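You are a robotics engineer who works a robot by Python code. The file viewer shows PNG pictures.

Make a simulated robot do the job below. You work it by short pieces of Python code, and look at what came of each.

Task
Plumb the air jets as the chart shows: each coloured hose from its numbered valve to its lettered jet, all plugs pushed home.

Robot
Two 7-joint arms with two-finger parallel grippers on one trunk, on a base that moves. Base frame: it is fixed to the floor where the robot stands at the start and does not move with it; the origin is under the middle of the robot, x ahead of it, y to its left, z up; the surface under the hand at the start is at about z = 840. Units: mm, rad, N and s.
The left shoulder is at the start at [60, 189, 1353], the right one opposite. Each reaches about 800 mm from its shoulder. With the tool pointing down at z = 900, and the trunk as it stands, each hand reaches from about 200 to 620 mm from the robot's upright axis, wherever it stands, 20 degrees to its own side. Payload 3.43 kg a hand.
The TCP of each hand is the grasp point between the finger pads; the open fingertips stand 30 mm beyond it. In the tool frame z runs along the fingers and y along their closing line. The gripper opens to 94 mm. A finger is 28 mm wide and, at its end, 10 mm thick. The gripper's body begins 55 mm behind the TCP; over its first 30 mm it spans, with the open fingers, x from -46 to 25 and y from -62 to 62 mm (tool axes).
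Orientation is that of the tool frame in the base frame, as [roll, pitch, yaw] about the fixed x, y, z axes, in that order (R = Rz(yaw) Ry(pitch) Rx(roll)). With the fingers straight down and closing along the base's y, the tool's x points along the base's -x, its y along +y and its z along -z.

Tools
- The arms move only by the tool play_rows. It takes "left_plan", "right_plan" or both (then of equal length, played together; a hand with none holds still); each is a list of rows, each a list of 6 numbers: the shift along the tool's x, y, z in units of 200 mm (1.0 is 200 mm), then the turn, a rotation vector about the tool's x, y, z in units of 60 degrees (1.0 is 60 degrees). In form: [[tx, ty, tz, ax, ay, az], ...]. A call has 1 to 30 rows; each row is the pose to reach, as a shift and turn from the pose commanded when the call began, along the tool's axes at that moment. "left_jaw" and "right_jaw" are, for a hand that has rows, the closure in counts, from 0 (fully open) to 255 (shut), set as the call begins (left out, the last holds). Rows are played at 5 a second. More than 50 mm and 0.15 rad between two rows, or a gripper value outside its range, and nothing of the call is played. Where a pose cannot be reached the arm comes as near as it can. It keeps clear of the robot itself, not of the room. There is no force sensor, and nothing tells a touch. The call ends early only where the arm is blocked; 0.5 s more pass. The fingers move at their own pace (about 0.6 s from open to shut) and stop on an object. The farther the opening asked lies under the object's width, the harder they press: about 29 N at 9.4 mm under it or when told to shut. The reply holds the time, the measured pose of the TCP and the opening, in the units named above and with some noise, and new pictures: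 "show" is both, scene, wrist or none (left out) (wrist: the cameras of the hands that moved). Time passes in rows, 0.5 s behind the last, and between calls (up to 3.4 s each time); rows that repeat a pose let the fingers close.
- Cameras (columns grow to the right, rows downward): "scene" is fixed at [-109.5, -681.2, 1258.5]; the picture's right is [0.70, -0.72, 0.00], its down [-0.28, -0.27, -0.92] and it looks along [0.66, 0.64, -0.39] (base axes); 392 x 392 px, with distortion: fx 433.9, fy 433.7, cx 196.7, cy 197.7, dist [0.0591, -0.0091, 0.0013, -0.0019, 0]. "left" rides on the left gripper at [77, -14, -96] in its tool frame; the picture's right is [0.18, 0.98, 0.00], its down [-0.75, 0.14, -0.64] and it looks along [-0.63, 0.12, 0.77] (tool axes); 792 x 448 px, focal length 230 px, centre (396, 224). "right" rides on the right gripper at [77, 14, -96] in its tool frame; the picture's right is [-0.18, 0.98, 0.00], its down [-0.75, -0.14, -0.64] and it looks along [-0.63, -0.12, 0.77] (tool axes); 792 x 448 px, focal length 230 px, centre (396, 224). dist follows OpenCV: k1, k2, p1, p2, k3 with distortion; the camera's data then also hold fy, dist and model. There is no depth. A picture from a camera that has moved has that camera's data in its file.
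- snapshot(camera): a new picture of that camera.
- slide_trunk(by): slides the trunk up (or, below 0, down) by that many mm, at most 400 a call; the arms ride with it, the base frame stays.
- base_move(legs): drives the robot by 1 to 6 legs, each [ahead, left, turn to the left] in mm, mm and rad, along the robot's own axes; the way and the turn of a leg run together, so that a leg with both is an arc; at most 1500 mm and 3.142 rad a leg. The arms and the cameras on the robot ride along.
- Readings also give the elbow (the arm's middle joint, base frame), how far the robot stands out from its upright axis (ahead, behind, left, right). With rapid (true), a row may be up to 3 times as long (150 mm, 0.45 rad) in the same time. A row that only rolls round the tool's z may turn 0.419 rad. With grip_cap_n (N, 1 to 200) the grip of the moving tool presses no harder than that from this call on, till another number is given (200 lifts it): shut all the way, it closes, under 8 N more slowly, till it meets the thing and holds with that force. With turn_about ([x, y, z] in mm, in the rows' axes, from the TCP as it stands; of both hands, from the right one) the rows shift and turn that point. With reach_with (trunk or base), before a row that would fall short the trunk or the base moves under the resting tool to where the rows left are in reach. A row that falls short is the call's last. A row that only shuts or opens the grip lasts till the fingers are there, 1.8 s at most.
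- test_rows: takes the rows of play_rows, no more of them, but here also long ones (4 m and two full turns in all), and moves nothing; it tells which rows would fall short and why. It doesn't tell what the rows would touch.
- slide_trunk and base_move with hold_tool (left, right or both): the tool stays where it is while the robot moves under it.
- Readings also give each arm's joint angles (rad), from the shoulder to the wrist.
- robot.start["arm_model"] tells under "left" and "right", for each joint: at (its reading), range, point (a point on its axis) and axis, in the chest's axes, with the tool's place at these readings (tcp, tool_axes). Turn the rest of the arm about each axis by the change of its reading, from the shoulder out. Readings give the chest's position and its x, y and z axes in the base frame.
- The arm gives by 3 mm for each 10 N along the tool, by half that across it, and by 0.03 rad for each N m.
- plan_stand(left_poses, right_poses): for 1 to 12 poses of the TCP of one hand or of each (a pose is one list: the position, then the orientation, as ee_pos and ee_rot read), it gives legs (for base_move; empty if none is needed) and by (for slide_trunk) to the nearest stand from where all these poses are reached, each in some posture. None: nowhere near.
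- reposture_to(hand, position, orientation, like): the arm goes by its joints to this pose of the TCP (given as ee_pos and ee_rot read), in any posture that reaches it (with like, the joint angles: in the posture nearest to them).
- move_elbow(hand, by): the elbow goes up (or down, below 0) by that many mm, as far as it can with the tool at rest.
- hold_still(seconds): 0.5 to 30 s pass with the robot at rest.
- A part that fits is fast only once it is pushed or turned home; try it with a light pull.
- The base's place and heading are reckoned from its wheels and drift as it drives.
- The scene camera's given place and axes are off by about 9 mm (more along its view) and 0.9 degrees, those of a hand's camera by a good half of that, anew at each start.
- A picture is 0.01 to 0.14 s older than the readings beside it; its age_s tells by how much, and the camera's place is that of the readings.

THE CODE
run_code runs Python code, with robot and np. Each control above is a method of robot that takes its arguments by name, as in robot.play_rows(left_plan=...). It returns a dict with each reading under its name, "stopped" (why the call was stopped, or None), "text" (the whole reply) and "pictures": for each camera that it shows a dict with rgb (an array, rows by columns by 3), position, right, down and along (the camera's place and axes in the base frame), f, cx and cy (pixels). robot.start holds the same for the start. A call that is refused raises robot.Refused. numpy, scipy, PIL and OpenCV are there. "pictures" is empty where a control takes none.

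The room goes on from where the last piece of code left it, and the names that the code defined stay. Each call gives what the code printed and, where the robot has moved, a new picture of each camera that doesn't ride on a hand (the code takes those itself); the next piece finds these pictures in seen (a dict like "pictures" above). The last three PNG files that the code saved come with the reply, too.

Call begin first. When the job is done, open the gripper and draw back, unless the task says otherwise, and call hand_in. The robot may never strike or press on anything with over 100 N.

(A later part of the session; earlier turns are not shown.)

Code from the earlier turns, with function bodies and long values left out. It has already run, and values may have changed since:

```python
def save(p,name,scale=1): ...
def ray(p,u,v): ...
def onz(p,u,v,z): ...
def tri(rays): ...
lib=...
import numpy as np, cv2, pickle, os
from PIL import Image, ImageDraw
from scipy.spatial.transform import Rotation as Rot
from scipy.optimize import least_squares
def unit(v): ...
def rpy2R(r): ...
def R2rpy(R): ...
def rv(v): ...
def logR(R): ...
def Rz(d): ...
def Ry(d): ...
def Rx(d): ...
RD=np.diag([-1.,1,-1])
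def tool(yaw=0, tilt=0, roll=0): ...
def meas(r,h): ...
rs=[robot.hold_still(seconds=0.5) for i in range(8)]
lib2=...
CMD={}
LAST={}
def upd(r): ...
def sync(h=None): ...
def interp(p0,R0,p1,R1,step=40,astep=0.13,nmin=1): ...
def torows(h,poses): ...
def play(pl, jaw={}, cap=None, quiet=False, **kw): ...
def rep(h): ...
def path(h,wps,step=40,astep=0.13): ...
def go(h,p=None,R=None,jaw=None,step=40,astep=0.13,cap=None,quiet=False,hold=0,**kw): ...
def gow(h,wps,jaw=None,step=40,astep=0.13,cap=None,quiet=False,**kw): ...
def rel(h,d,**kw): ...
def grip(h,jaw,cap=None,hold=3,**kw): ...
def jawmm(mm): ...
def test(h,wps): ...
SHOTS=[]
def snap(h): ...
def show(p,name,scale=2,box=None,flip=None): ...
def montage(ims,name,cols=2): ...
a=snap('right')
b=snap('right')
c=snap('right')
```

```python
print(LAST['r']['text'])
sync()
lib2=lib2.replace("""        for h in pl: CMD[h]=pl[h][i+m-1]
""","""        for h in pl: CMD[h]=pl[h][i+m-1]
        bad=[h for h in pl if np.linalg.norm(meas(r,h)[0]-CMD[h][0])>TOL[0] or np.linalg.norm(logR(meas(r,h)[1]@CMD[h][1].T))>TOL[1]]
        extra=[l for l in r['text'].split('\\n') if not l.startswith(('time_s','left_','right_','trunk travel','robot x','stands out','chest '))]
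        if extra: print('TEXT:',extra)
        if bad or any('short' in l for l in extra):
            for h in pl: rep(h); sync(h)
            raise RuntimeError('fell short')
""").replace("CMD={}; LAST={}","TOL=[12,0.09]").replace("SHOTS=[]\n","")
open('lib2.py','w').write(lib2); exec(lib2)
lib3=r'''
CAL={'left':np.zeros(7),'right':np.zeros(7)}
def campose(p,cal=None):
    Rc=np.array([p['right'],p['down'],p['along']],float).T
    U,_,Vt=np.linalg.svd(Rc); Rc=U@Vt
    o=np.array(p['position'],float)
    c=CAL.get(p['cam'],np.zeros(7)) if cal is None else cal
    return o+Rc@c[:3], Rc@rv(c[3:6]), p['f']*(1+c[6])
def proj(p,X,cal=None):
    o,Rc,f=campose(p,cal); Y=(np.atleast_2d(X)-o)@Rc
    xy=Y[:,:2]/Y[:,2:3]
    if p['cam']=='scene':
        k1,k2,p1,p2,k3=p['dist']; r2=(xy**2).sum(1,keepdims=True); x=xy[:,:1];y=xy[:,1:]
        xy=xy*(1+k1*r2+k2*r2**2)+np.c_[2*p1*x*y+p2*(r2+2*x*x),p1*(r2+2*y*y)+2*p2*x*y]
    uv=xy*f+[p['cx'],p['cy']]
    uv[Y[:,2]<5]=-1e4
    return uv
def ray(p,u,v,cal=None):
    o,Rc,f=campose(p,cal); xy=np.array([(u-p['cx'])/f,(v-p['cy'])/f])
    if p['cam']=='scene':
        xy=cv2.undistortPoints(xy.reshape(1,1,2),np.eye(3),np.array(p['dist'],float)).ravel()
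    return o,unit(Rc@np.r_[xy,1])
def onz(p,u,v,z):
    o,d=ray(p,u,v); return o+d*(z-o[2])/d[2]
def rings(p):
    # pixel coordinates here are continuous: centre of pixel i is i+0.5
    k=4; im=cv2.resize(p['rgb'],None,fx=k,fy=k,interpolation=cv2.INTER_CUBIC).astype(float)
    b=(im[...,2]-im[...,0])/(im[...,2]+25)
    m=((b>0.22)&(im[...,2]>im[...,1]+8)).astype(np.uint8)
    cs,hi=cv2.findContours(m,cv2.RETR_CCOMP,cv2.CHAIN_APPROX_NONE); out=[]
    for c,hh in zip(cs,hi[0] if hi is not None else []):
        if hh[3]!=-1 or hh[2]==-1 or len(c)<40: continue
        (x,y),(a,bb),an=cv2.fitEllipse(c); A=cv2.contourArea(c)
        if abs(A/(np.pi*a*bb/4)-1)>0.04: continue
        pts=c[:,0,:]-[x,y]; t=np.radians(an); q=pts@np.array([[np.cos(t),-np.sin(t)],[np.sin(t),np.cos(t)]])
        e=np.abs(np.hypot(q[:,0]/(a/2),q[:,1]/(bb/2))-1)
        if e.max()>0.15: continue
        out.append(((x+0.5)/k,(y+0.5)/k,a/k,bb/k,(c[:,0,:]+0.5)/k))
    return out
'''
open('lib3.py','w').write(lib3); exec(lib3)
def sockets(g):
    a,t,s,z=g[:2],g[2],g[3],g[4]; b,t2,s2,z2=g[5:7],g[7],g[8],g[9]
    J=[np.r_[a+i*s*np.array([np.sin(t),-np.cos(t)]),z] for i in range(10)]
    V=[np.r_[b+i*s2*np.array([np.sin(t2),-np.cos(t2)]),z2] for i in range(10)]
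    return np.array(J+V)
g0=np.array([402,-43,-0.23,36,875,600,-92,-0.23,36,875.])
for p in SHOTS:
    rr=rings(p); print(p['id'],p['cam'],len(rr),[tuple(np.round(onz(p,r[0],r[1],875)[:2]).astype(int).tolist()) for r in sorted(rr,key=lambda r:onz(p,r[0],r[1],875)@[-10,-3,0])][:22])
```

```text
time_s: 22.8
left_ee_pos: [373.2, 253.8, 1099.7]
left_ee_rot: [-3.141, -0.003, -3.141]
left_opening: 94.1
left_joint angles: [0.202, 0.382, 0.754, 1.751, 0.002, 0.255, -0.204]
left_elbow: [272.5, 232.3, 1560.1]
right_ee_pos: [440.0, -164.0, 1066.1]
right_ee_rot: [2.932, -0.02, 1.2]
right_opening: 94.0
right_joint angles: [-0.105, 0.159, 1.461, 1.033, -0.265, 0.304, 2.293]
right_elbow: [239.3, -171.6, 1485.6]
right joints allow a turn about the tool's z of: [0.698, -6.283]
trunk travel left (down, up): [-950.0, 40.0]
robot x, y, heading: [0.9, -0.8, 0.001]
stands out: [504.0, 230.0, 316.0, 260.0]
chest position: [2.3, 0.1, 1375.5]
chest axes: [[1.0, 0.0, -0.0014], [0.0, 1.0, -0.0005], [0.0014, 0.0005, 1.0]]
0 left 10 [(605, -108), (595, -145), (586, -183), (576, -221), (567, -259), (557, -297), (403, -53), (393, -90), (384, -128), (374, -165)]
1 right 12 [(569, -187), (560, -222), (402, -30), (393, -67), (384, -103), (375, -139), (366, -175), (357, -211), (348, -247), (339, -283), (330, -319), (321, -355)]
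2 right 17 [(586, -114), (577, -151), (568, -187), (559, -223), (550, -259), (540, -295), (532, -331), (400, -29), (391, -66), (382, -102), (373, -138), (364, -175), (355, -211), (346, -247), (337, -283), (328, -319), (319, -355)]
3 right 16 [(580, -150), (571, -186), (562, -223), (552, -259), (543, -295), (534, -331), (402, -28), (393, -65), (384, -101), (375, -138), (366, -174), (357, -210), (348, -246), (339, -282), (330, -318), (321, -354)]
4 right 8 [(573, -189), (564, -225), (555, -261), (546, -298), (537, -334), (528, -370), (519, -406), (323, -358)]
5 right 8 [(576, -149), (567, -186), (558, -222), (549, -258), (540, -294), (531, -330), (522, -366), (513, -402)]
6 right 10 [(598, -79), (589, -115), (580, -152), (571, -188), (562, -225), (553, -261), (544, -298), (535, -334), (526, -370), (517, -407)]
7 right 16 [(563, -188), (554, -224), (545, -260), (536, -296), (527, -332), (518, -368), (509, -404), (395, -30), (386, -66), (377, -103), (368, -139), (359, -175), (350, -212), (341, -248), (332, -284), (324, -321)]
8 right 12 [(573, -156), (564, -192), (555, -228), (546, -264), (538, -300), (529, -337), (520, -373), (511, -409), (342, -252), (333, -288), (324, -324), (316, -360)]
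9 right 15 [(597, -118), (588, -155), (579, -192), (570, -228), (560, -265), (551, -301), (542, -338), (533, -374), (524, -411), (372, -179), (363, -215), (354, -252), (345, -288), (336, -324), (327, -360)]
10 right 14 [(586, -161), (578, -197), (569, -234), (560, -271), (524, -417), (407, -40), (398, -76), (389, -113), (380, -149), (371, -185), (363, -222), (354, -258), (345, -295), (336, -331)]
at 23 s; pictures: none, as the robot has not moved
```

```python
def getobs(shots,g,zguess=875):
    SK=sockets(g); obs=[]
    for p in shots:
        if p['cam']=='scene': continue
        for r in rings(p):
            X=onz(p,r[0],r[1],g[4]); d=np.linalg.norm(SK[:,:2]-X[:2],axis=1); i=d.argmin()
            if d[i]<17.5:
                # fit circle on the plane to remove perspective bias
                P=np.array([onz(p,u,v,g[4])[:2] for u,v in r[4][::3]])
                A=np.c_[2*P,np.ones(len(P))]; s=np.linalg.lstsq(A,(P**2).sum(1),rcond=None)[0]
                uv=proj(p,np.r_[s[:2],g[4]])[0]
                obs.append((p['id'],i,uv[0],uv[1],np.sqrt(s[2]+s[0]**2+s[1]**2)))
    return np.array(obs)
def ba(obs,g,ids=None,verbose=True):
    ids=sorted(set(obs[:,0].astype(int)))
    def res(x):
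        SK=sockets(x[:10]); cal={'right':x[10:17],'left':x[17:24]}; out=[]
        for k in ids:
            o=obs[obs[:,0]==k]; p=SHOTS[k]
            out.append((proj(p,SK[o[:,1].astype(int)],cal[p['cam']])-o[:,2:4]).ravel())
        pr=np.r_[x[10:13]/8,x[13:16]/0.02,x[16]/0.005,x[17:20]/8,x[20:23]/0.02,x[23]/0.005]*0.3
        return np.r_[np.concatenate(out),pr]
    s=least_squares(res,np.r_[g,CAL['right'],CAL['left']],x_scale='jac',loss='soft_l1',f_scale=0.7)
    if verbose:
        r=res(s.x); i=0
        for k in ids:
            n=(obs[:,0]==k).sum()*2; e=r[i:i+n].reshape(-1,2); print(k,SHOTS[k]['cam'],n//2,'mean',e.mean(0),'sd',e.std(0)); i+=n
        print('g',np.round(s.x[:10],4).tolist()); print('R',np.round(s.x[10:17],4).tolist()); print('L',np.round(s.x[17:24],4).tolist())
    return s.x
g=np.array([402,-33,-0.243,37.3,875,598,-82,-0.243,37.3,875.])
ob=getobs([p for p in SHOTS if p['cam']=='right'],g); x=ba(ob,g); g=x[:10]; CAL['right']=x[10:17]
ob=getobs([p for p in SHOTS if p['cam']=='right'],g); x=ba(ob,g); g=x[:10]; CAL['right']=x[10:17]
print(sockets(g), np.median(ob[:,4]))
```

```text
1 right 12 mean [-0.03  0.15] sd [0.3  0.24]
2 right 17 mean [0.21 0.19] sd [0.23 0.3 ]
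3 right 16 mean [-0.65 -0.33] sd [0.32 0.44]
4 right 8 mean [ 0.25 -0.64] sd [0.1  0.31]
5 right 8 mean [-1.09  3.57] sd [0.85 0.41]
6 right 10 mean [ 0.67 -0.5 ] sd [0.03 0.09]
7 right 16 mean [-0.22  1.1 ] sd [0.28 0.27]
8 right 12 mean [ 1.21 -0.73] sd [0.22 0.22]
9 right 15 mean [-0.79  0.19] sd [0.39 0.26]
10 right 14 mean [ 0.32 -0.4 ] sd [0.32 0.17]
g [402.8849, -39.0955, -0.2531, 36.8269, 879.8893, 596.9389, -89.2125, -0.2558, 36.9571, 879.5664]
R [-2.7639, 2.1722, 0.71, -0.0042, -0.0152, 0.0051, -0.0006]
L [0.0, 0.0, 0.0, 0.0, 0.0, 0.0, 0.0]
1 right 12 mean [-0.03  0.15] sd [0.3  0.24]
2 right 17 mean [0.21 0.19] sd [0.23 0.3 ]
3 right 16 mean [-0.65 -0.33] sd [0.32 0.44]
4 right 8 mean [ 0.25 -0.64] sd [0.1  0.31]
5 right 8 mean [-1.09  3.58] sd [0.85 0.41]
6 right 10 mean [ 0.67 -0.5 ] sd [0.03 0.09]
7 right 16 mean [-0.22  1.1 ] sd [0.28 0.27]
8 right 12 mean [ 1.21 -0.73] sd [0.22 0.22]
9 right 15 mean [-0.79  0.19] sd [0.39 0.26]
10 right 14 mean [ 0.32 -0.4 ] sd [0.32 0.17]
g [402.8843, -39.0954, -0.2531, 36.8268, 879.8891, 596.9388, -89.2108, -0.2558, 36.9571, 879.5655]
R [-2.7614, 2.1711, 0.7097, -0.0042, -0.0152, 0.0051, -0.0006]
L [0.0, 0.0, 0.0, 0.0, 0.0, 0.0, 0.0]
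[[ 402.88  -39.1   879.89]
 [ 393.66  -74.75  879.89]
 [ 384.44 -110.4   879.89]
 [ 375.22 -146.06  879.89]
 [ 366.   -181.71  879.89]
 [ 356.77 -217.36  879.89]
 [ 347.55 -253.02  879.89]
 [ 338.33 -288.67  879.89]
 [ 329.11 -324.32  879.89]
 [ 319.88 -359.98  879.89]
 [ 596.94  -89.21  879.57]
 [ 587.59 -124.97  879.57]
 [ 578.24 -160.72  879.57]
 [ 568.89 -196.48  879.57]
 [ 559.54 -232.23  879.57]
 [ 550.19 -267.98  879.57]
 [ 540.84 -303.74  879.57]
 [ 531.49 -339.49  879.57]
 [ 522.14 -375.25  879.57]
 [ 512.79 -411.    879.57]] 9.098373841884772
at 23 s; pictures: none, as the robot has not moved
```

```python
lib4=r'''
AM=robot.start['arm_model']
def fk(h,q,full=False):
    m=AM[h]; R=np.eye(3); t=np.zeros(3); pts=[]; axs=[]
    for i in range(7):
        a=unit(m['axis'][i]); c=np.array(m['point'][i])
        pts.append(R@c+t); axs.append(R@a)
        th=q[i]-m['at'][i]; K=np.array([[0,-a[2],a[1]],[a[2],0,-a[0]],[-a[1],a[0],0]])
        Ri=np.eye(3)+np.sin(th)*K+(1-np.cos(th))*K@K
        t=R@(c-Ri@c)+t; R=R@Ri
    p=R@np.array(m['tcp'])+t; Rt=R@np.array(m['tool_axes']).T
    return (p,Rt,np.array(pts),np.array(axs)) if full else (p,Rt)
def chest(r=None):
    r=r or LAST['r']; return np.array(r['chest position'],float),np.array(r['chest axes'],float).T
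def ik(h,p,R,q0,ch=None,margin=0.06,iters=120):
    cp,cR=ch or chest(); p=cR.T@(np.array(p,float)-cp); R=cR.T@R
    rg=np.array(AM[h]['range']); lo=rg[:,0]+margin; hi=rg[:,1]-margin; q=np.clip(np.array(q0,float),lo,hi)
    for it in range(iters):
        pp,RR,pts,axs=fk(h,q,True); e=np.r_[(p-pp)/300,logR(R@RR.T)]
        if np.linalg.norm(e)<1e-3: return q,True
        J=np.r_[np.cross(axs,pp-pts).T/300,axs.T]; W=np.ones(7)
        for k in range(3):
            Jw=J*W; dq=W*(Jw.T@np.linalg.solve(Jw@Jw.T+0.002*np.eye(6),e))
            bl=((q<=lo+1e-9)&(dq<0))|((q>=hi-1e-9)&(dq>0))
            if not bl.any(): break
            W[bl]=0
        s=np.abs(dq).max(); q=np.clip(q+dq*min(1,0.3/max(s,1e-9)),lo,hi)
    return q,False
def iks(h,p,R,ch=None,n=16,seed=0):
    rng=np.random.default_rng(seed); rg=np.array(AM[h]['range']); out=[]
    for i in range(n):
        q0=rng.uniform(rg[:,0],rg[:,1]); q0[0]=0; q0[1:4]=[rng.uniform(0,1.3),rng.uniform(0.2,1.3),rng.uniform(0.8,2)]
        q,ok=ik(h,p,R,q0,ch,iters=60)
        if ok: out.append(q)
    return out
def qnow(h): return np.array(LAST['r'][h+'_joint angles'])
def repo(h,p,R,like=None):
    a=dict(hand=h,position=list(map(float,p)),orientation=list(map(float,R2rpy(R))))
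    if like is not None: a['like']=list(map(float,like))
    r=upd(robot.reposture_to(**a)); CMD[h]=(np.array(p,float),R)
    if r['stopped']: print('STOPPED',r['stopped']); sync(h); raise RuntimeError('stopped')
    rep(h); return r
def still(s=0.5): return upd(robot.hold_still(seconds=s))
def look(h): still(); return snap(h)
'''
open('lib4.py','w').write(lib4); exec(lib4)
for h in ['left','right']:
    p,R_=fk(h,qnow(h)); cp,cR=chest(); print(cR@p+cp, meas(LAST['r'],h)[0], logR(cR@R_@meas(LAST['r'],h)[1].T))
go('right',[400,-330,1080],tool(-20,-5)); look('right')
go('left',[520,150,1040],tool(0,-5)); a=look('left')
go('left',[500,50,1020],tool(-60,-5)); b=look('left')
go('left',[470,-30,1010],tool(-100,0)); c=look('left')
show(a,'a.png',2,flip=1);show(b,'b.png',2,flip=1);show(c,'c.png',2,flip=1)
```

```text
[ 373.18  252.2  1100.68] [ 373.2  253.8 1099.7] [ 0. -0. -0.]
[ 438.96 -165.73 1067.15] [ 440.  -164.  1066.1] [-0.  0.  0.]
TEXT: ["right joints allow a turn about the tool's z of: [2.967, -2.967]"]
right t=27 pos [ 401.2 -330.1 1079.7] err [ 1.2 -0.1 -0.3] rot err(deg) [ 0.29  0.37 -0.04] open 94.0 q [0.396, 0.314, 1.234, 1.007, 0.0, 0.679, -0.045]
TEXT: ["left joints allow a turn about the tool's z of: [2.967, -2.793]"]
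left t=29 pos [ 522.2  149.5 1040. ] err [ 2.2 -0.5  0. ] rot err(deg) [-0.09 -0.3   0.16] open 94.1 q [-0.082, 0.977, 0.456, 1.096, 0.01, 0.693, 0.075]
TEXT: ["left joints allow a turn about the tool's z of: [2.269, -3.665]"]
left t=32 pos [ 500.5   48.1 1020.5] err [ 0.5 -1.9  0.5] rot err(deg) [ 0.47 -0.03  0.13] open 94.1 q [-0.335, 1.018, 0.464, 1.086, -0.105, 0.642, -0.625]
TEXT: ["left joints allow a turn about the tool's z of: [1.745, -4.189]"]
left t=35 pos [ 469.1  -29.5 1010.2] err [-0.9  0.5  0.2] rot err(deg) [ 0.12 -0.29 -0.02] open 94.1 q [-0.492, 1.002, 0.494, 1.119, -0.005, 0.52, -1.248]
at 35 s; pictures: scene, a.png, b.png, c.png
```

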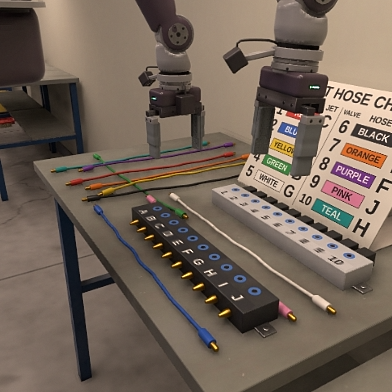

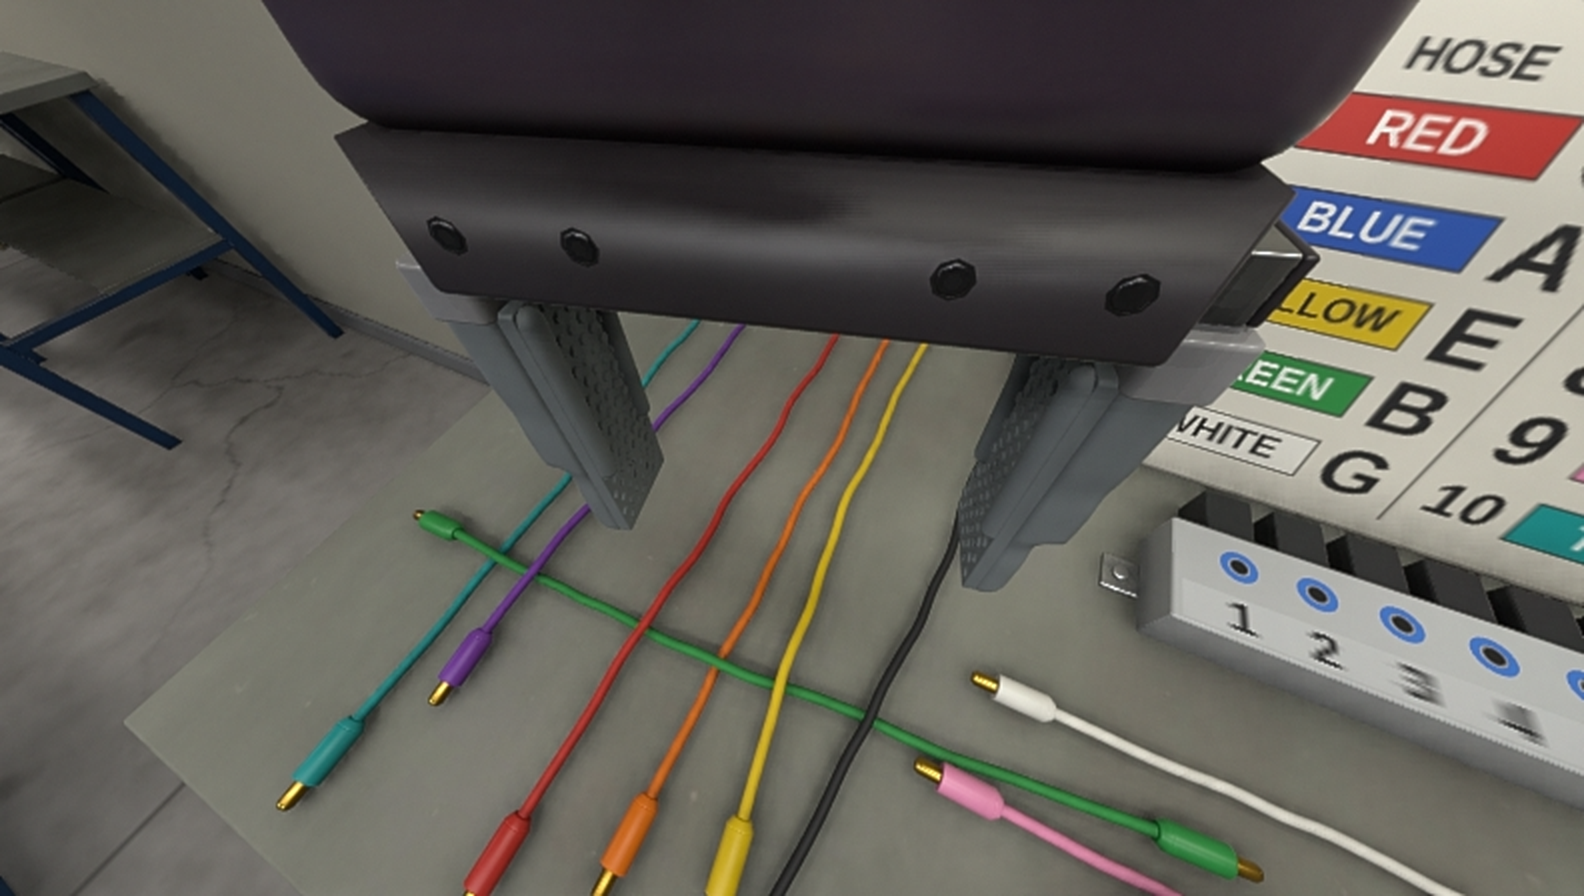

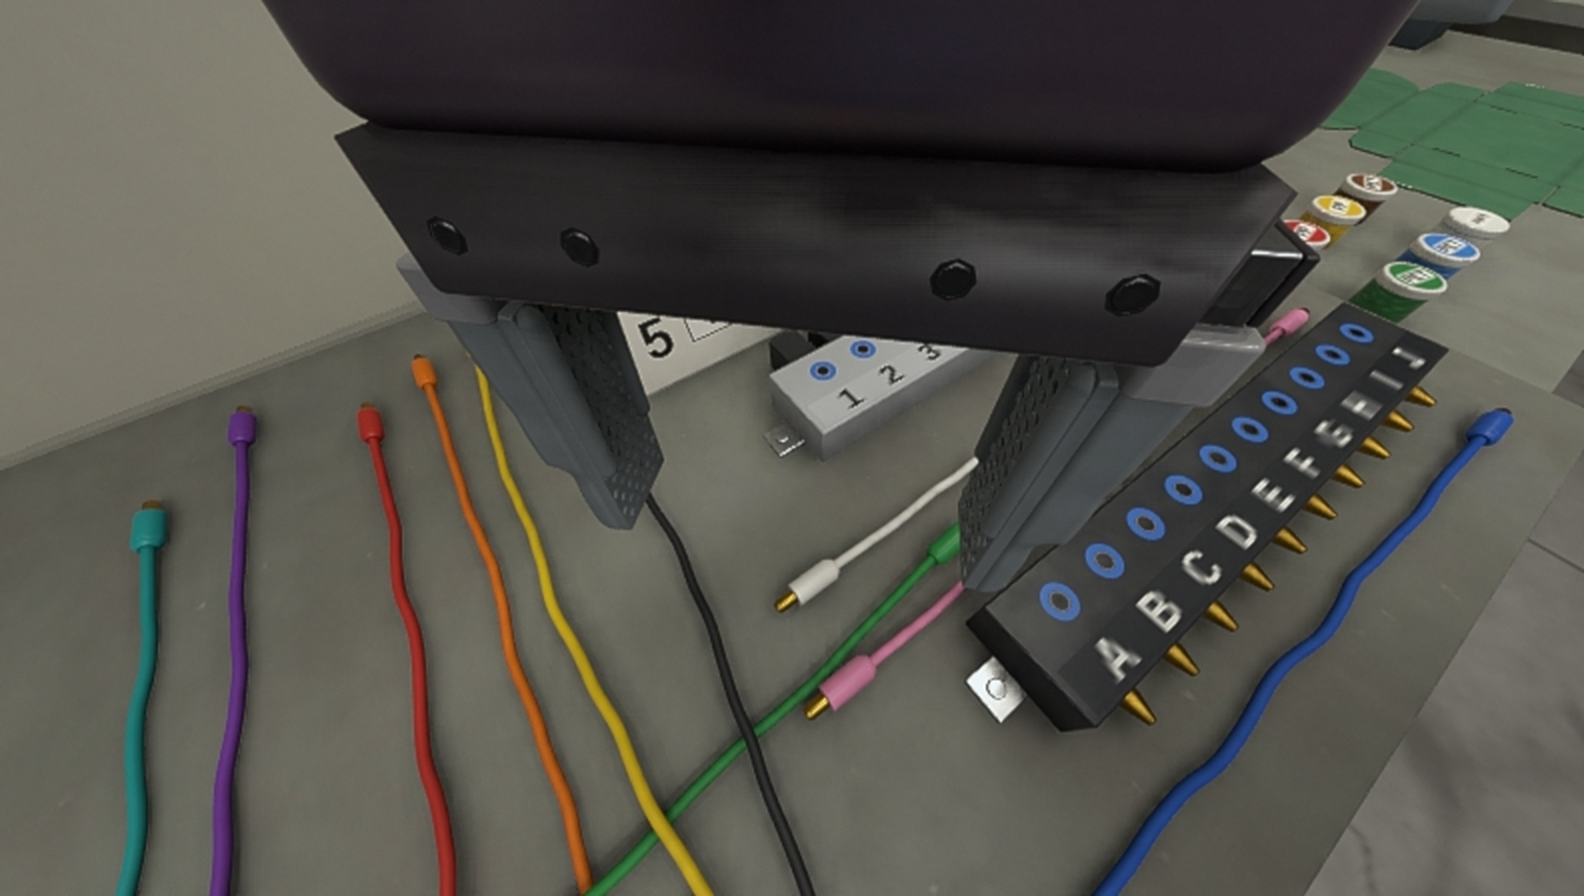

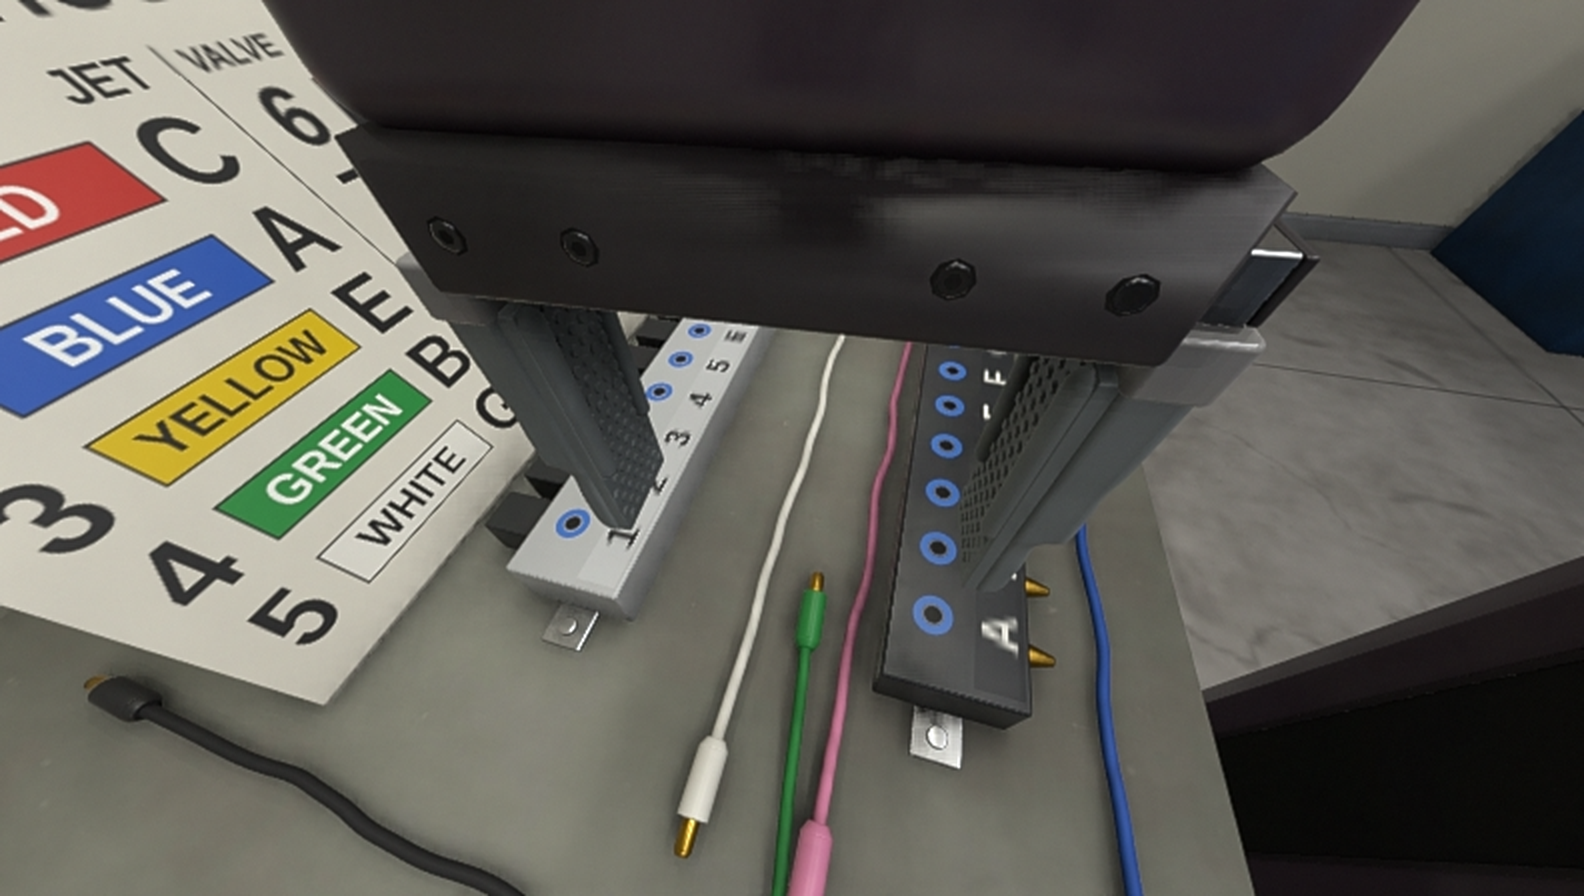

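```python
lib2=lib2.replace("'stands out','chest ')","'stands out','chest ','left joints allow','right joints allow')"); open('lib2.py','w').write(lib2); exec(lib2)
go('right',[330,-420,1100],tool(-20,-5))
go('left',[520,-90,980],tool(-90,10)); look('left')
go('left',[440,-100,970],tool(-110,10)); look('left')
go('left',[450,-130,1000],tool(-30,-10)); look('left')
go('left',[430,-150,980],tool(-10,-5)); look('left')
go('left',[500,-20,940],tool(-105,0)); a=look('left')
ob=getobs([p for p in SHOTS if p['id']!=5],g); x=ba(ob,g,verbose=False); g=x[:10]; CAL['right']=x[10:17]; CAL['left']=x[17:24]
ob=getobs([p for p in SHOTS if p['id']!=5],g); x=ba(ob,g); g=x[:10]; CAL['right']=x[10:17]; CAL['left']=x[17:24]
show(a,'a.png',2)
```

```text
right t=36 pos [ 332.4 -422.  1099.5] err [ 2.4 -2.  -0.5] rot err(deg) [ 0.45  0.31 -0.17] open 94.0 q [0.695, 0.211, 1.241, 1.1, -0.038, 0.679, -0.309]
left t=38 pos [520.2 -90.5 980.4] err [ 0.2 -0.5  0.4] rot err(deg) [ 0.26 -0.15  0.15] open 94.1 q [-0.487, 1.339, 0.304, 0.766, 0.246, 0.661, -1.272]
left t=39 pos [439.6 -99.4 969.2] err [-0.4  0.6 -0.8] rot err(deg) [-0.06 -0.25 -0.11] open 94.1 q [-0.578, 1.138, 0.513, 0.97, 0.36, 0.501, -1.662]
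left t=43 pos [ 450.5 -130.7  999.4] err [ 0.5 -0.7 -0.6] rot err(deg) [ 0.06 -0.07 -0.02] open 94.1 q [-0.675, 1.473, -0.026, 0.908, 0.03, 0.956, 0.133]
left t=44 pos [ 429.9 -152.2  980.1] err [-0.1 -2.2  0.1] rot err(deg) [ 0.14 -0.04 -0.02] open 94.1 q [-0.726, 1.424, 0.042, 0.998, 0.061, 0.752, 0.504]
left t=48 pos [500.4 -20.5 940.9] err [ 0.4 -0.5  0.9] rot err(deg) [ 0.05  0.2  -0.17] open 94.1 q [-0.442, 1.421, 0.138, 1.04, 0.002, 0.543, -1.396]
0 left 10 mean [0.18 0.98] sd [0.26 0.29]
1 right 12 mean [0.17 0.62] sd [0.29 0.28]
2 right 17 mean [0.28 0.34] sd [0.25 0.33]
3 right 16 mean [-0.59 -0.09] sd [0.32 0.45]
4 right 8 mean [ 0.03 -1.06] sd [0.05 0.43]
6 right 10 mean [ 0.46 -0.65] sd [0.02 0.13]
7 right 16 mean [-0.32  0.95] sd [0.36 0.19]
8 right 12 mean [ 0.96 -1.  ] sd [0.22 0.25]
9 right 15 mean [-0.63 -0.04] sd [0.38 0.17]
10 right 14 mean [ 0.59 -0.94] sd [0.43 0.37]
11 right 13 mean [-0.64  0.98] sd [0.32 0.14]
12 left 4 mean [-0.46  0.18] sd [0.16 0.04]
13 left 11 mean [-0.08 -1.  ] sd [0.2  0.18]
14 left 9 mean [-0.29 -0.09] sd [0.24 0.12]
15 left 10 mean [ 0.14 -0.04] sd [0.37 0.5 ]
16 left 11 mean [-0.01  1.14] sd [0.2  0.77]
17 left 15 mean [ 0.06 -0.41] sd [0.34 0.45]
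18 left 13 mean [ 0.06 -0.05] sd [0.32 0.16]
g [404.0898, -39.0283, -0.2559, 36.8288, 878.4631, 598.0245, -89.5533, -0.2572, 37.0269, 877.9052]
R [-2.8875, 2.0504, 1.9733, -0.0025, -0.0159, 0.0084, 0.0008]
L [0.4787, 0.9459, 5.0558, 0.0023, 0.0094, 0.0069, 0.0046]
at 48 s; pictures: scene, a.png
```

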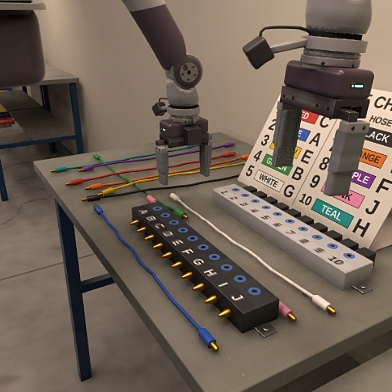

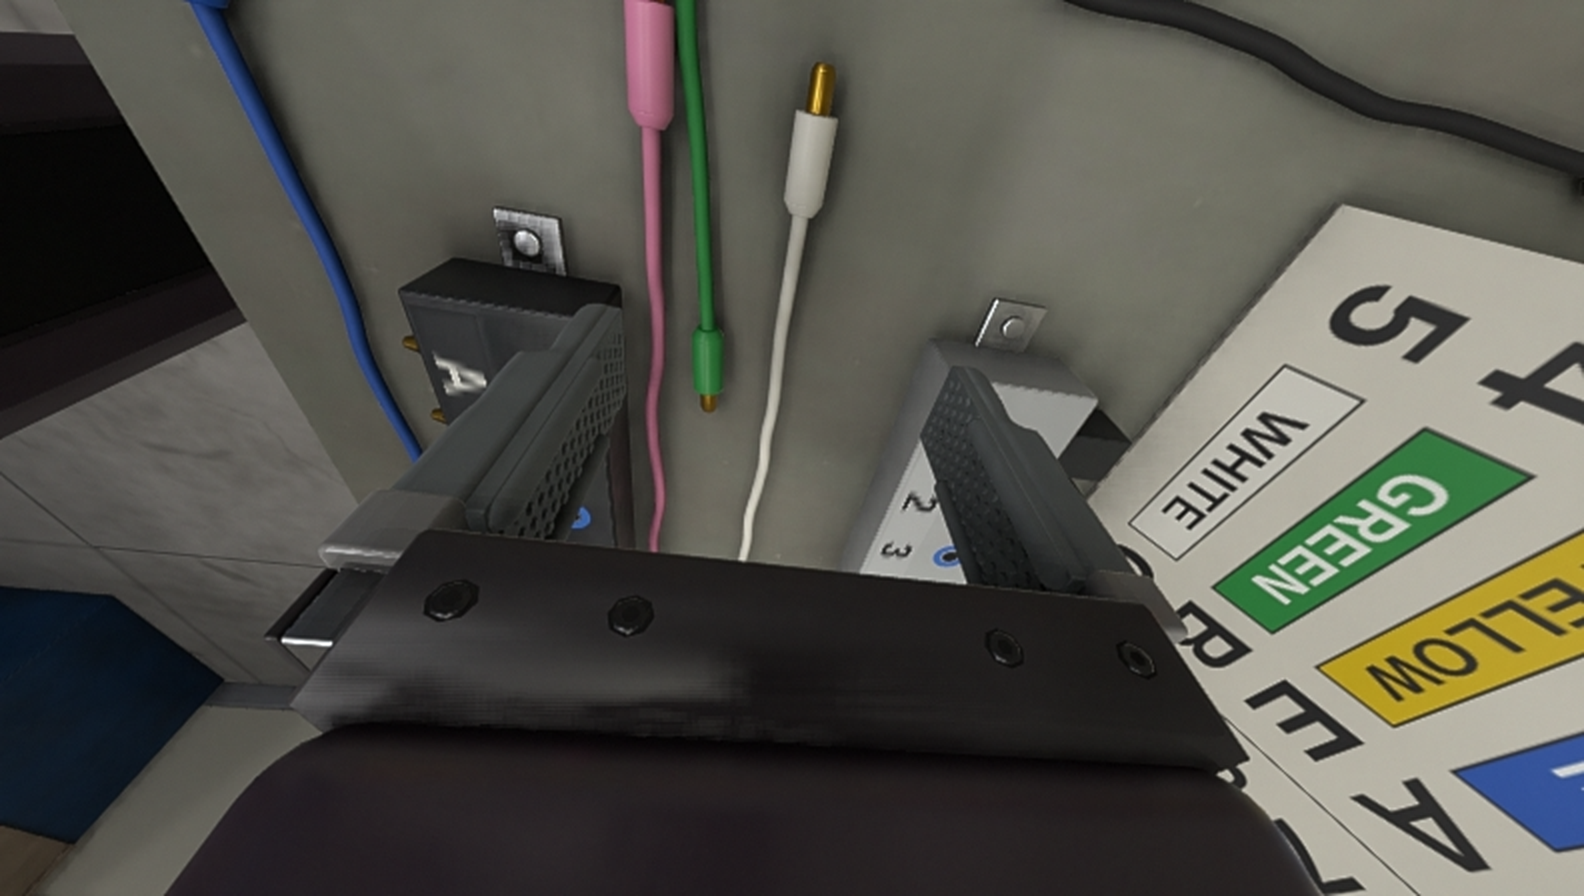

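```python
lib5=r'''
def rectify(p,c,ex,ey,w,h,s=4,grid=10,lab=None,gamma=1.0):
    # picture of plane through c; ex = picture right, ey = picture up; w,h in mm; s px/mm
    c=np.array(c,float);ex=np.array(ex,float);ey=np.array(ey,float)
    W,H=int(w*s),int(h*s); a=(np.arange(W)+0.5-W/2)/s; b=-(np.arange(H)+0.5-H/2)/s
    A,B=np.meshgrid(a,b); X=c+A.reshape(-1,1)*ex+B.reshape(-1,1)*ey
    uv=(proj(p,X)-0.5).astype(np.float32).reshape(H,W,2)
    im=cv2.remap(p['rgb'],uv[...,0],uv[...,1],cv2.INTER_CUBIC)
    if gamma!=1: im=(255*(im/255.)**gamma).astype(np.uint8)
    I=Image.fromarray(im)
    if grid:
        d=ImageDraw.Draw(I,'RGBA'); a0,b0=lab if lab is not None else (0,0)
        for t in np.arange(np.ceil((a0-w/2)/grid)*grid,a0+w/2,grid):
            x=(t-a0)*s+W/2; d.line([x,0,x,H],fill=(255,255,255,50)); d.text((x+2,2),'%d'%t,fill=(255,255,0,255))
        for t in np.arange(np.ceil((b0-h/2)/grid)*grid,b0+h/2,grid):
            y=H/2-(t-b0)*s; d.line([0,y,W,y],fill=(255,255,255,50)); d.text((2,y),'%d'%t,fill=(0,255,255,255))
    return I
def top(p,c,w,h,s=4,grid=10,z=847,**k):
    # x up, y to the left (labels across: -y)
    return rectify(p,[c[0],c[1],z],[0,-1,0],[1,0,0],w,h,s,grid,lab=(-c[1],c[0]),**k)
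def mark(p,pts,scale=3,box=None,col=(255,0,255),lines=()):
    im=Image.fromarray(p['rgb']); o=np.zeros(2)
    if box: im=im.crop(box); o=np.array(box[:2])
    im=im.resize((int(im.width*scale),int(im.height*scale)),Image.BICUBIC); d=ImageDraw.Draw(im)
    if len(pts):
        for u,v in (proj(p,np.array(pts))-o)*scale: d.ellipse([u-2,v-2,u+2,v+2],fill=col)
    for l in lines:
        d.line([tuple(x) for x in (proj(p,np.array(l))-o)*scale],fill=(0,255,255))
    return im
def fingerlines(p):
    t,R=p['tcp']; w=p['open']/2
    return [[t+R@[14,s*w,-20],t+R@[14,s*w,30],t+R@[-14,s*w,30],t+R@[-14,s*w,-20]] for s in (1,-1)]
'''
open('lib5.py','w').write(lib5); exec(lib5)
montage([top(SHOTS[k],[505,15],70,60,8) for k in (19,14,12,0)],'a.png')
montage([mark(SHOTS[k],[],4,(240,120,560,300),lines=fingerlines(SHOTS[k])) for k in (19,11)],'b.png',1)
top(SHOTS[13],[680,150],700,750,1.5,50).save('c.png')
```

```text
at 48 s; pictures: a.png, b.png, c.png
```

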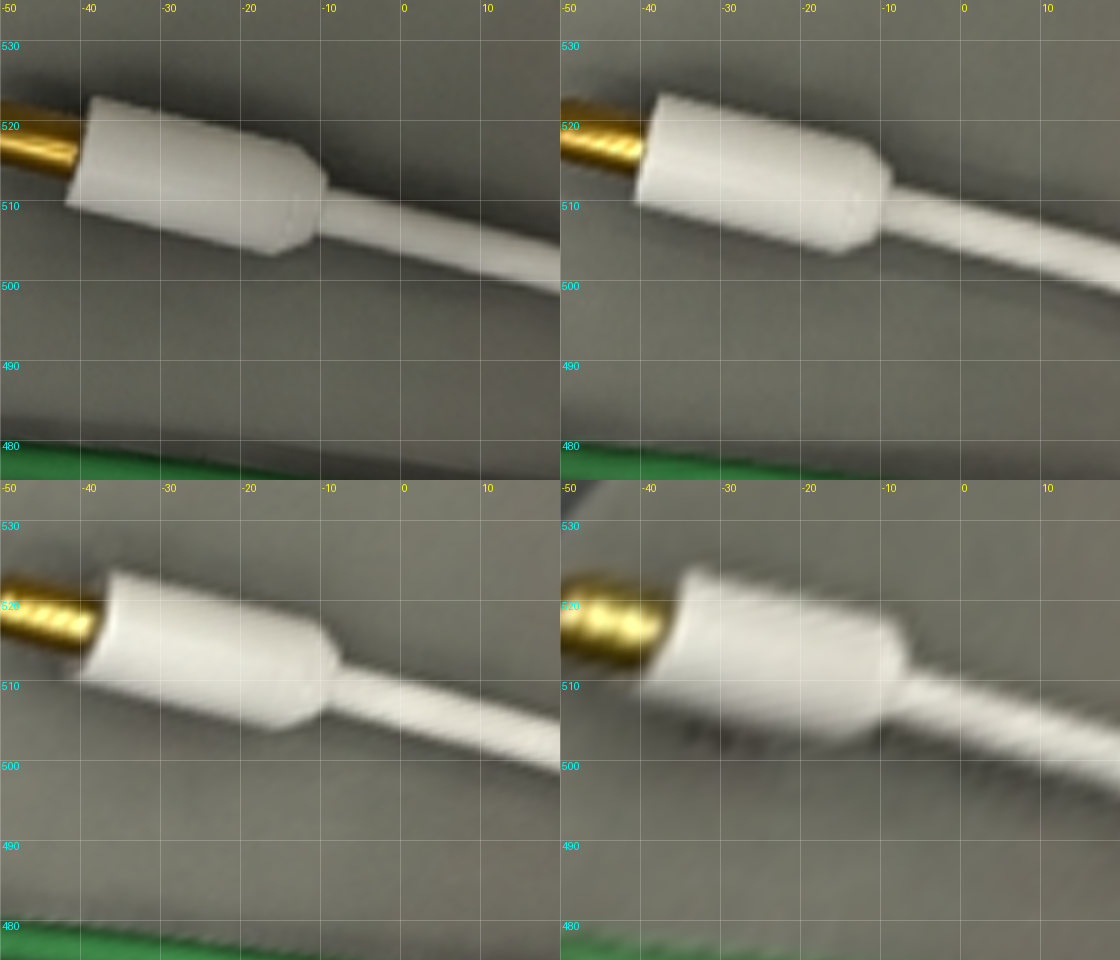

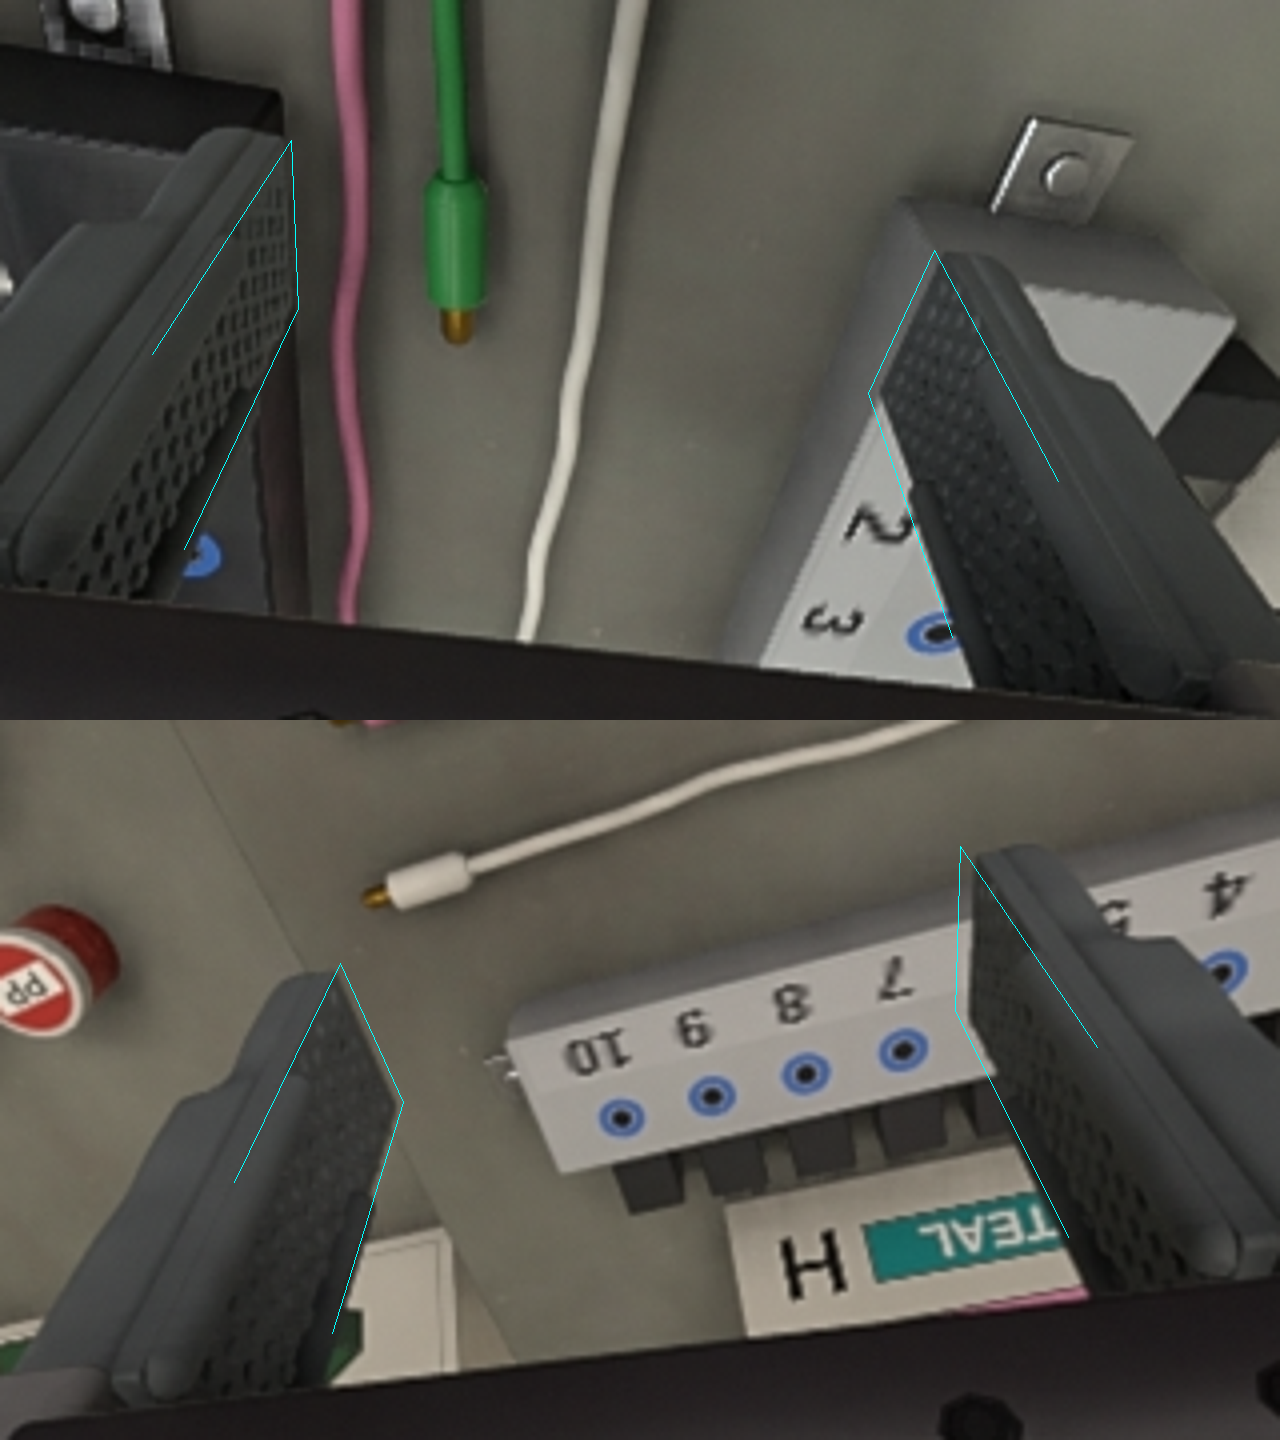

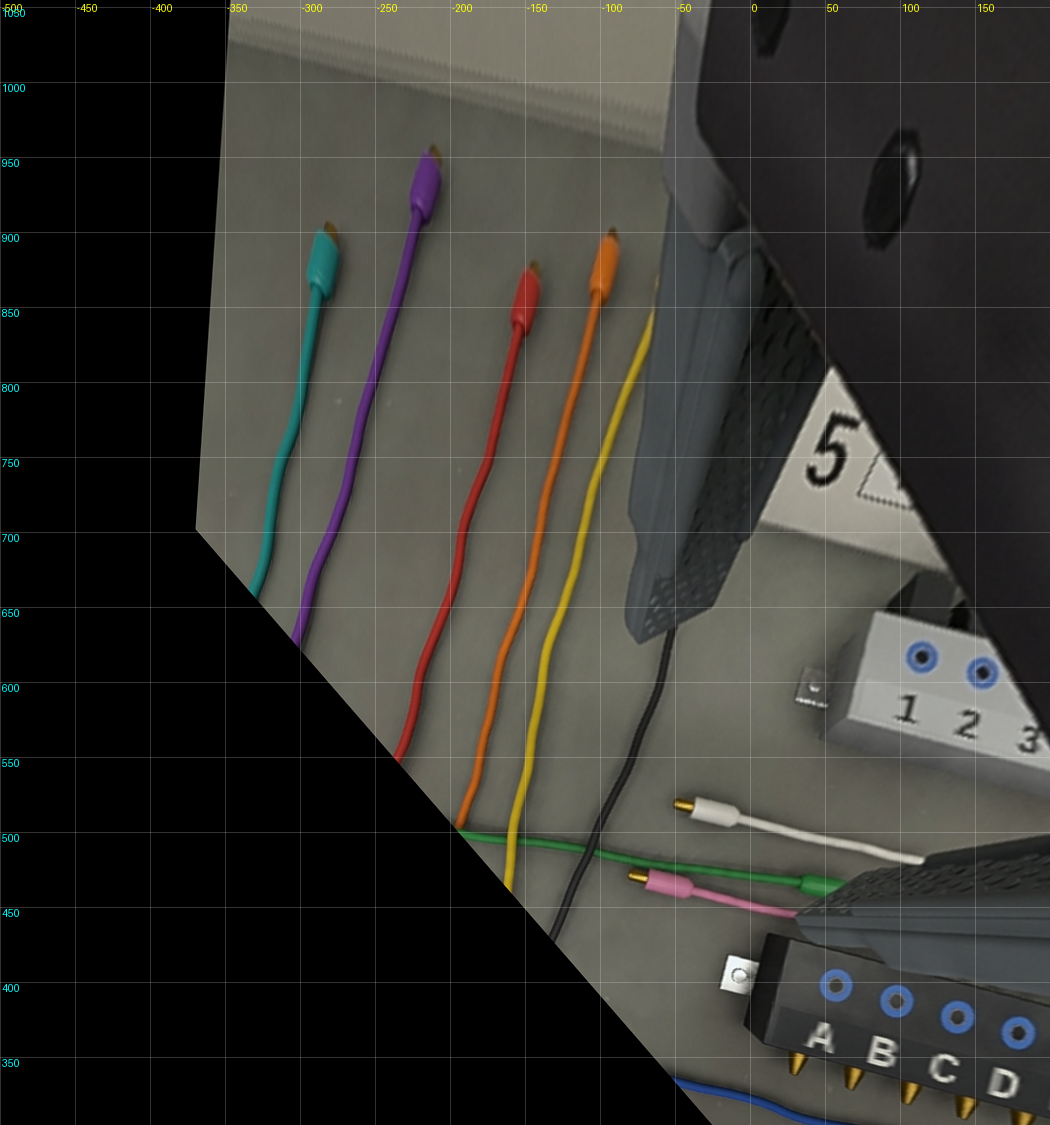

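```python
import time
t0=time.time()
def Rpick(H,th=40): return tool(H+180,-(90-th))     # config A, plug tip points along heading H
def Rins(H,th=40): return tool(H,th)
def RpickB(H,th=45): return tool(H,90-th)
def RinsB(H,th=45): return tool(H+180,-th)
# analytic IK for speed
def aik(h,p,R,cz=1353.9,base=(0,0,0),nphi=40,mg=0.08):
    m=AM[h]; P=np.array(m['point']); sh=P[1]; at=np.array(m['at'])
    Rb=Rz(np.degrees(base[2])); p=Rb.T@(np.array(p,float)-[base[0]+2,base[1],cz]); R=Rb.T@R
    w=p-R[:,2]*205-sh; az=np.arctan2(w[1],w[0]); r=np.hypot(w[0],w[1]); z=w[2]
    l1=np.linalg.norm(P[2]-P[1]); l2=np.linalg.norm(P[3]-P[2]); l3=np.linalg.norm(P[5]-P[3]); out=[]
    rg=np.array(m['range']); sg=1 if h=='left' else -1
    for phi in np.linspace(1.2,3.6,nphi):   # forearm angle from up
        er,ez=r-l3*np.sin(phi),z-l3*np.cos(phi); d=np.hypot(er,ez); c=(d*d-l1*l1-l2*l2)/(2*l1*l2)
        if abs(c)>1: continue
        for q3 in (np.arccos(c),-np.arccos(c)):
            q2=np.arctan2(er,ez)-np.arctan2(l2*np.sin(q3),l1+l2*np.cos(q3)); q4=phi-q2-q3
            F=Rz(np.degrees(az))@Ry(np.degrees(phi)); M=F.T@R
            for s6 in (1,-1):
                q6=s6*np.arccos(np.clip(M[2,2],-1,1)); a=np.arctan2(s6*M[1,2],s6*M[0,2]); b=np.arctan2(s6*M[2,1],-s6*M[2,0])
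                q=np.array([sg*az,q2,q3,q4,-sg*a,q6,-sg*b])
                if (q>rg[:,0]+mg).all() and (q<rg[:,1]-mg).all(): out.append(q)
    return np.array(out)
for h in ('left','right'):
    p,R_=meas(LAST['r'],h); s=aik(h,p,R_,chest()[0][2],nphi=200); print(qnow(h), s[np.linalg.norm(s-qnow(h),axis=1).argmin()])
def scan(h,f,p,czs=(1150,1250,1350),base=(0,0,0)):
    s=''
    for H in range(-180,180,15):
        Q=[aik(h,p,f(H),cz,base,nphi=25) for cz in czs]; Q=[q for q in Q if len(q)]
        if not Q: s+='    .'; continue
        Q=np.concatenate(Q); s+='%5s'%(('P' if (Q[:,5]>0.15).any() else '')+('N' if (Q[:,5]<-0.15).any() else '') or 's')
    return s
print(' '*22+''.join('%5d'%H for H in range(-180,180,15)))
for h in ('left','right'):
    for nm,f in (('pickA',Rpick),('pickB',RpickB)):
        for p in ([400,300],[500,100],[650,150],[450,-100],[350,-400]):
            print('%-5s %-5s %4d %4d '%(h,nm,*p),scan(h,f,p+[872]))
    for nm,f in (('insA',Rins),('insB',RinsB)):
        for p in ([598,-90],[513,-411],[404,-39],[320,-360]):
            print('%-5s %-5s %4d %4d '%(h,nm,*p),scan(h,f,p+[910]))
print(time.time()-t0)
```

```text
[-0.44  1.42  0.14  1.04  0.    0.54 -1.39] [-0.44  1.51  0.17  0.8   0.    0.66 -1.39]
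[ 0.69  0.21  1.24  1.1  -0.04  0.68 -0.31] [ 0.69  0.35  1.19  0.98 -0.04  0.72 -0.31]
                       -180 -165 -150 -135 -120 -105  -90  -75  -60  -45  -30  -15    0   15   30   45   60   75   90  105  120  135  150  165
left  pickA  400  300      .    .    .    .    N    N    N    N    N   PN   PN   PN    P    .    P    P   PN   PN    N    N    N    N    N    .
left  pickA  500  100      .    .    .    N    N    N    N    N   PN   PN   PN    .    P   PN   PN   PN    N    N    N    N    N    .    .    .
left  pickA  650  150      .    .    .    .    .    .    .    N    N   PN   PN   PN    N   PN   PN   PN    N    .    .    .    .    .    .    .
left  pickA  450 -100      .    .    N    N    N    N   PN   PN   PN    P    .   PN   PN   PN    N    N    N    N    .    .    .    .    .    .
left  pickA  350 -400      .    .    .    .    .   PN   PN   PN    s   PN   PN    N    .    .    .    .    .    .    .    .    .    .    .    .
left  pickB  400  300      .    .    .    .    N    N    N    N   PN   PN   PN    N    N    N    N    N   PN   PN   PN    N    N    N    N    .
left  pickB  500  100      .    .    N    N    N    N    N   PN   PN   PN   PN    N    N   PN   PN   PN   PN    N    N    N    N    .    .    .
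left  pickB  650  150      .    .    .    .    .    .    .    N    N   PN   PN   PN   PN   PN   PN   PN    N    .    .    .    .    .    .    .
left  pickB  450 -100      .    .    N    N    N    N   PN   PN   PN   PN    N   PN   PN   PN   PN    N    N    N    .    .    .    .    .    .
left  pickB  350 -400      .    .    .    .    .   PN   PN   PN   PN   PN   PN    N    .    .    .    .    .    .    .    .    .    .    .    .
left  insA   598  -90      .    .    .    .    .    .    N   PN   PN   PN    P   PN   PN   PN    N    .    .    .    .    .    .    .    .    .
left  insA   513 -411      .    .    .    .    .    .    .    .    .    .    .    .    .    .    .    .    .    .    .    .    .    .    .    .
left  insA   404  -39      .    N    N    N    N   PN   PN   PN   PN   PN    N   PN   PN   PN   PN   PN    N    N    N    .    .    .    .    .
left  insA   320 -360      .    .    .    N    N   PN   PN   PN   PN   PN   PN   PN    N    .    .    .    .    .    .    .    .    .    .    .
left  insB   598  -90      .    .    .    .    .    .    N   PN   PN   PN    P   PN   PN   PN    N    N    .    .    .    .    .    .    .    .
left  insB   513 -411      .    .    .    .    .    .    .    .    .    .    .    .    .    .    .    .    .    .    .    .    .    .    .    .
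left  insB   404  -39      .    N    N    N    N   PN   PN   PN   PN   PN    .   PN   PN   PN   PN    N    N    N    N    N    .    .    .    .
left  insB   320 -360      .    .    .    N    N   PN   PN   PN   PN   PN   PN   PN    N    .    .    .    .    .    .    .    .    .    .    .
right pickA  400  300      .    .    .    .    .    .    .    .    .    .    .    N    N   PN   PN   PN   PN   PN   PN   PN    N    .    .    .
right pickA  500  100      .    .    .    .    .    .    .    .    .    N    N   PN   PN   PN    .   PN   PN   PN   PN    N    N    .    .    .
right pickA  650  150      .    .    .    .    .    .    .    .    .    .    .    .   PN   PN    .   PN   PN    .    .    .    .    .    .    .
right pickA  450 -100      .    .    .    .    N    N    N    N    N   PN   PN   PN    P    .    P   PN   PN   PN    N    N    N    N    N    .
right pickA  350 -400      .    N    N    N    N    N   PN    P   PN    .    .   PN   PN   PN   PN    N    N    N    N    N    .    .    .    .
right pickB  400  300      .    .    .    .    .    .    .    .    .    .    .    N    N   PN   PN   PN   PN   PN   PN   PN    N    .    .    .
right pickB  500  100      .    .    .    .    .    .    .    .    N    N   PN   PN   PN   PN   PN   PN   PN   PN   PN    N    N    N    .    .
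right pickB  650  150      .    .    .    .    .    .    .    .    .    .    .    .   PN   PN    P   PN   PN    .    .    .    .    .    .    .
right pickB  450 -100      .    .    .    .    N    N    N    N   PN   PN   PN   PN    N    N    N   PN   PN   PN    N    N    N    N    N    .
right pickB  350 -400      .    N    N    N   PN   PN   PN   PN    N    N    N    N   PN   PN   PN   PN    N    N    N    .    .    .    .    .
right insA   598  -90      .    .    .    .    .    .    N    N    N   PN   PN   PN   PN   PN   PN   PN   PN   PN    N    N    .    .    .    .
right insA   513 -411      .    .    .    N    N    N   PN   PN   PN   PN   PN   PN   PN   PN   PN   PN    N    N    N    .    .    .    .    .
right insA   404  -39      .    .    .    .    .    N    N    N   PN   PN   PN   PN   PN    N    N   PN   PN   PN   PN   PN    N    N    N    .
right insA   320 -360      .    N    N   PN   PN   PN   PN   PN   PN    N    N    N   PN   PN   PN   PN   PN   PN    N    N    .    .    .    .
right insB   598  -90      .    .    .    .    .    .    .    N    N   PN   PN   PN   PN   PN   PN   PN   PN    N    N    N    .    .    .    .
right insB   513 -411      .    .    .    N    N    N   PN   PN   PN   PN   PN   PN   PN   PN   PN    N    N    N    N    .    .    .    .    .
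right insB   404  -39      .    .    .    .    .    N    N    N    N   PN   PN   PN   PN    .    .   PN   PN   PN   PN   PN    N    N    N    .
right insB   320 -360      .    N    N    N   PN   PN   PN   PN   PN    P    .   PN   PN   PN   PN   PN   PN    N    N    N    .    .    .    .
4.7418317794799805
at 48 s; pictures: none, as the robot has not moved
```

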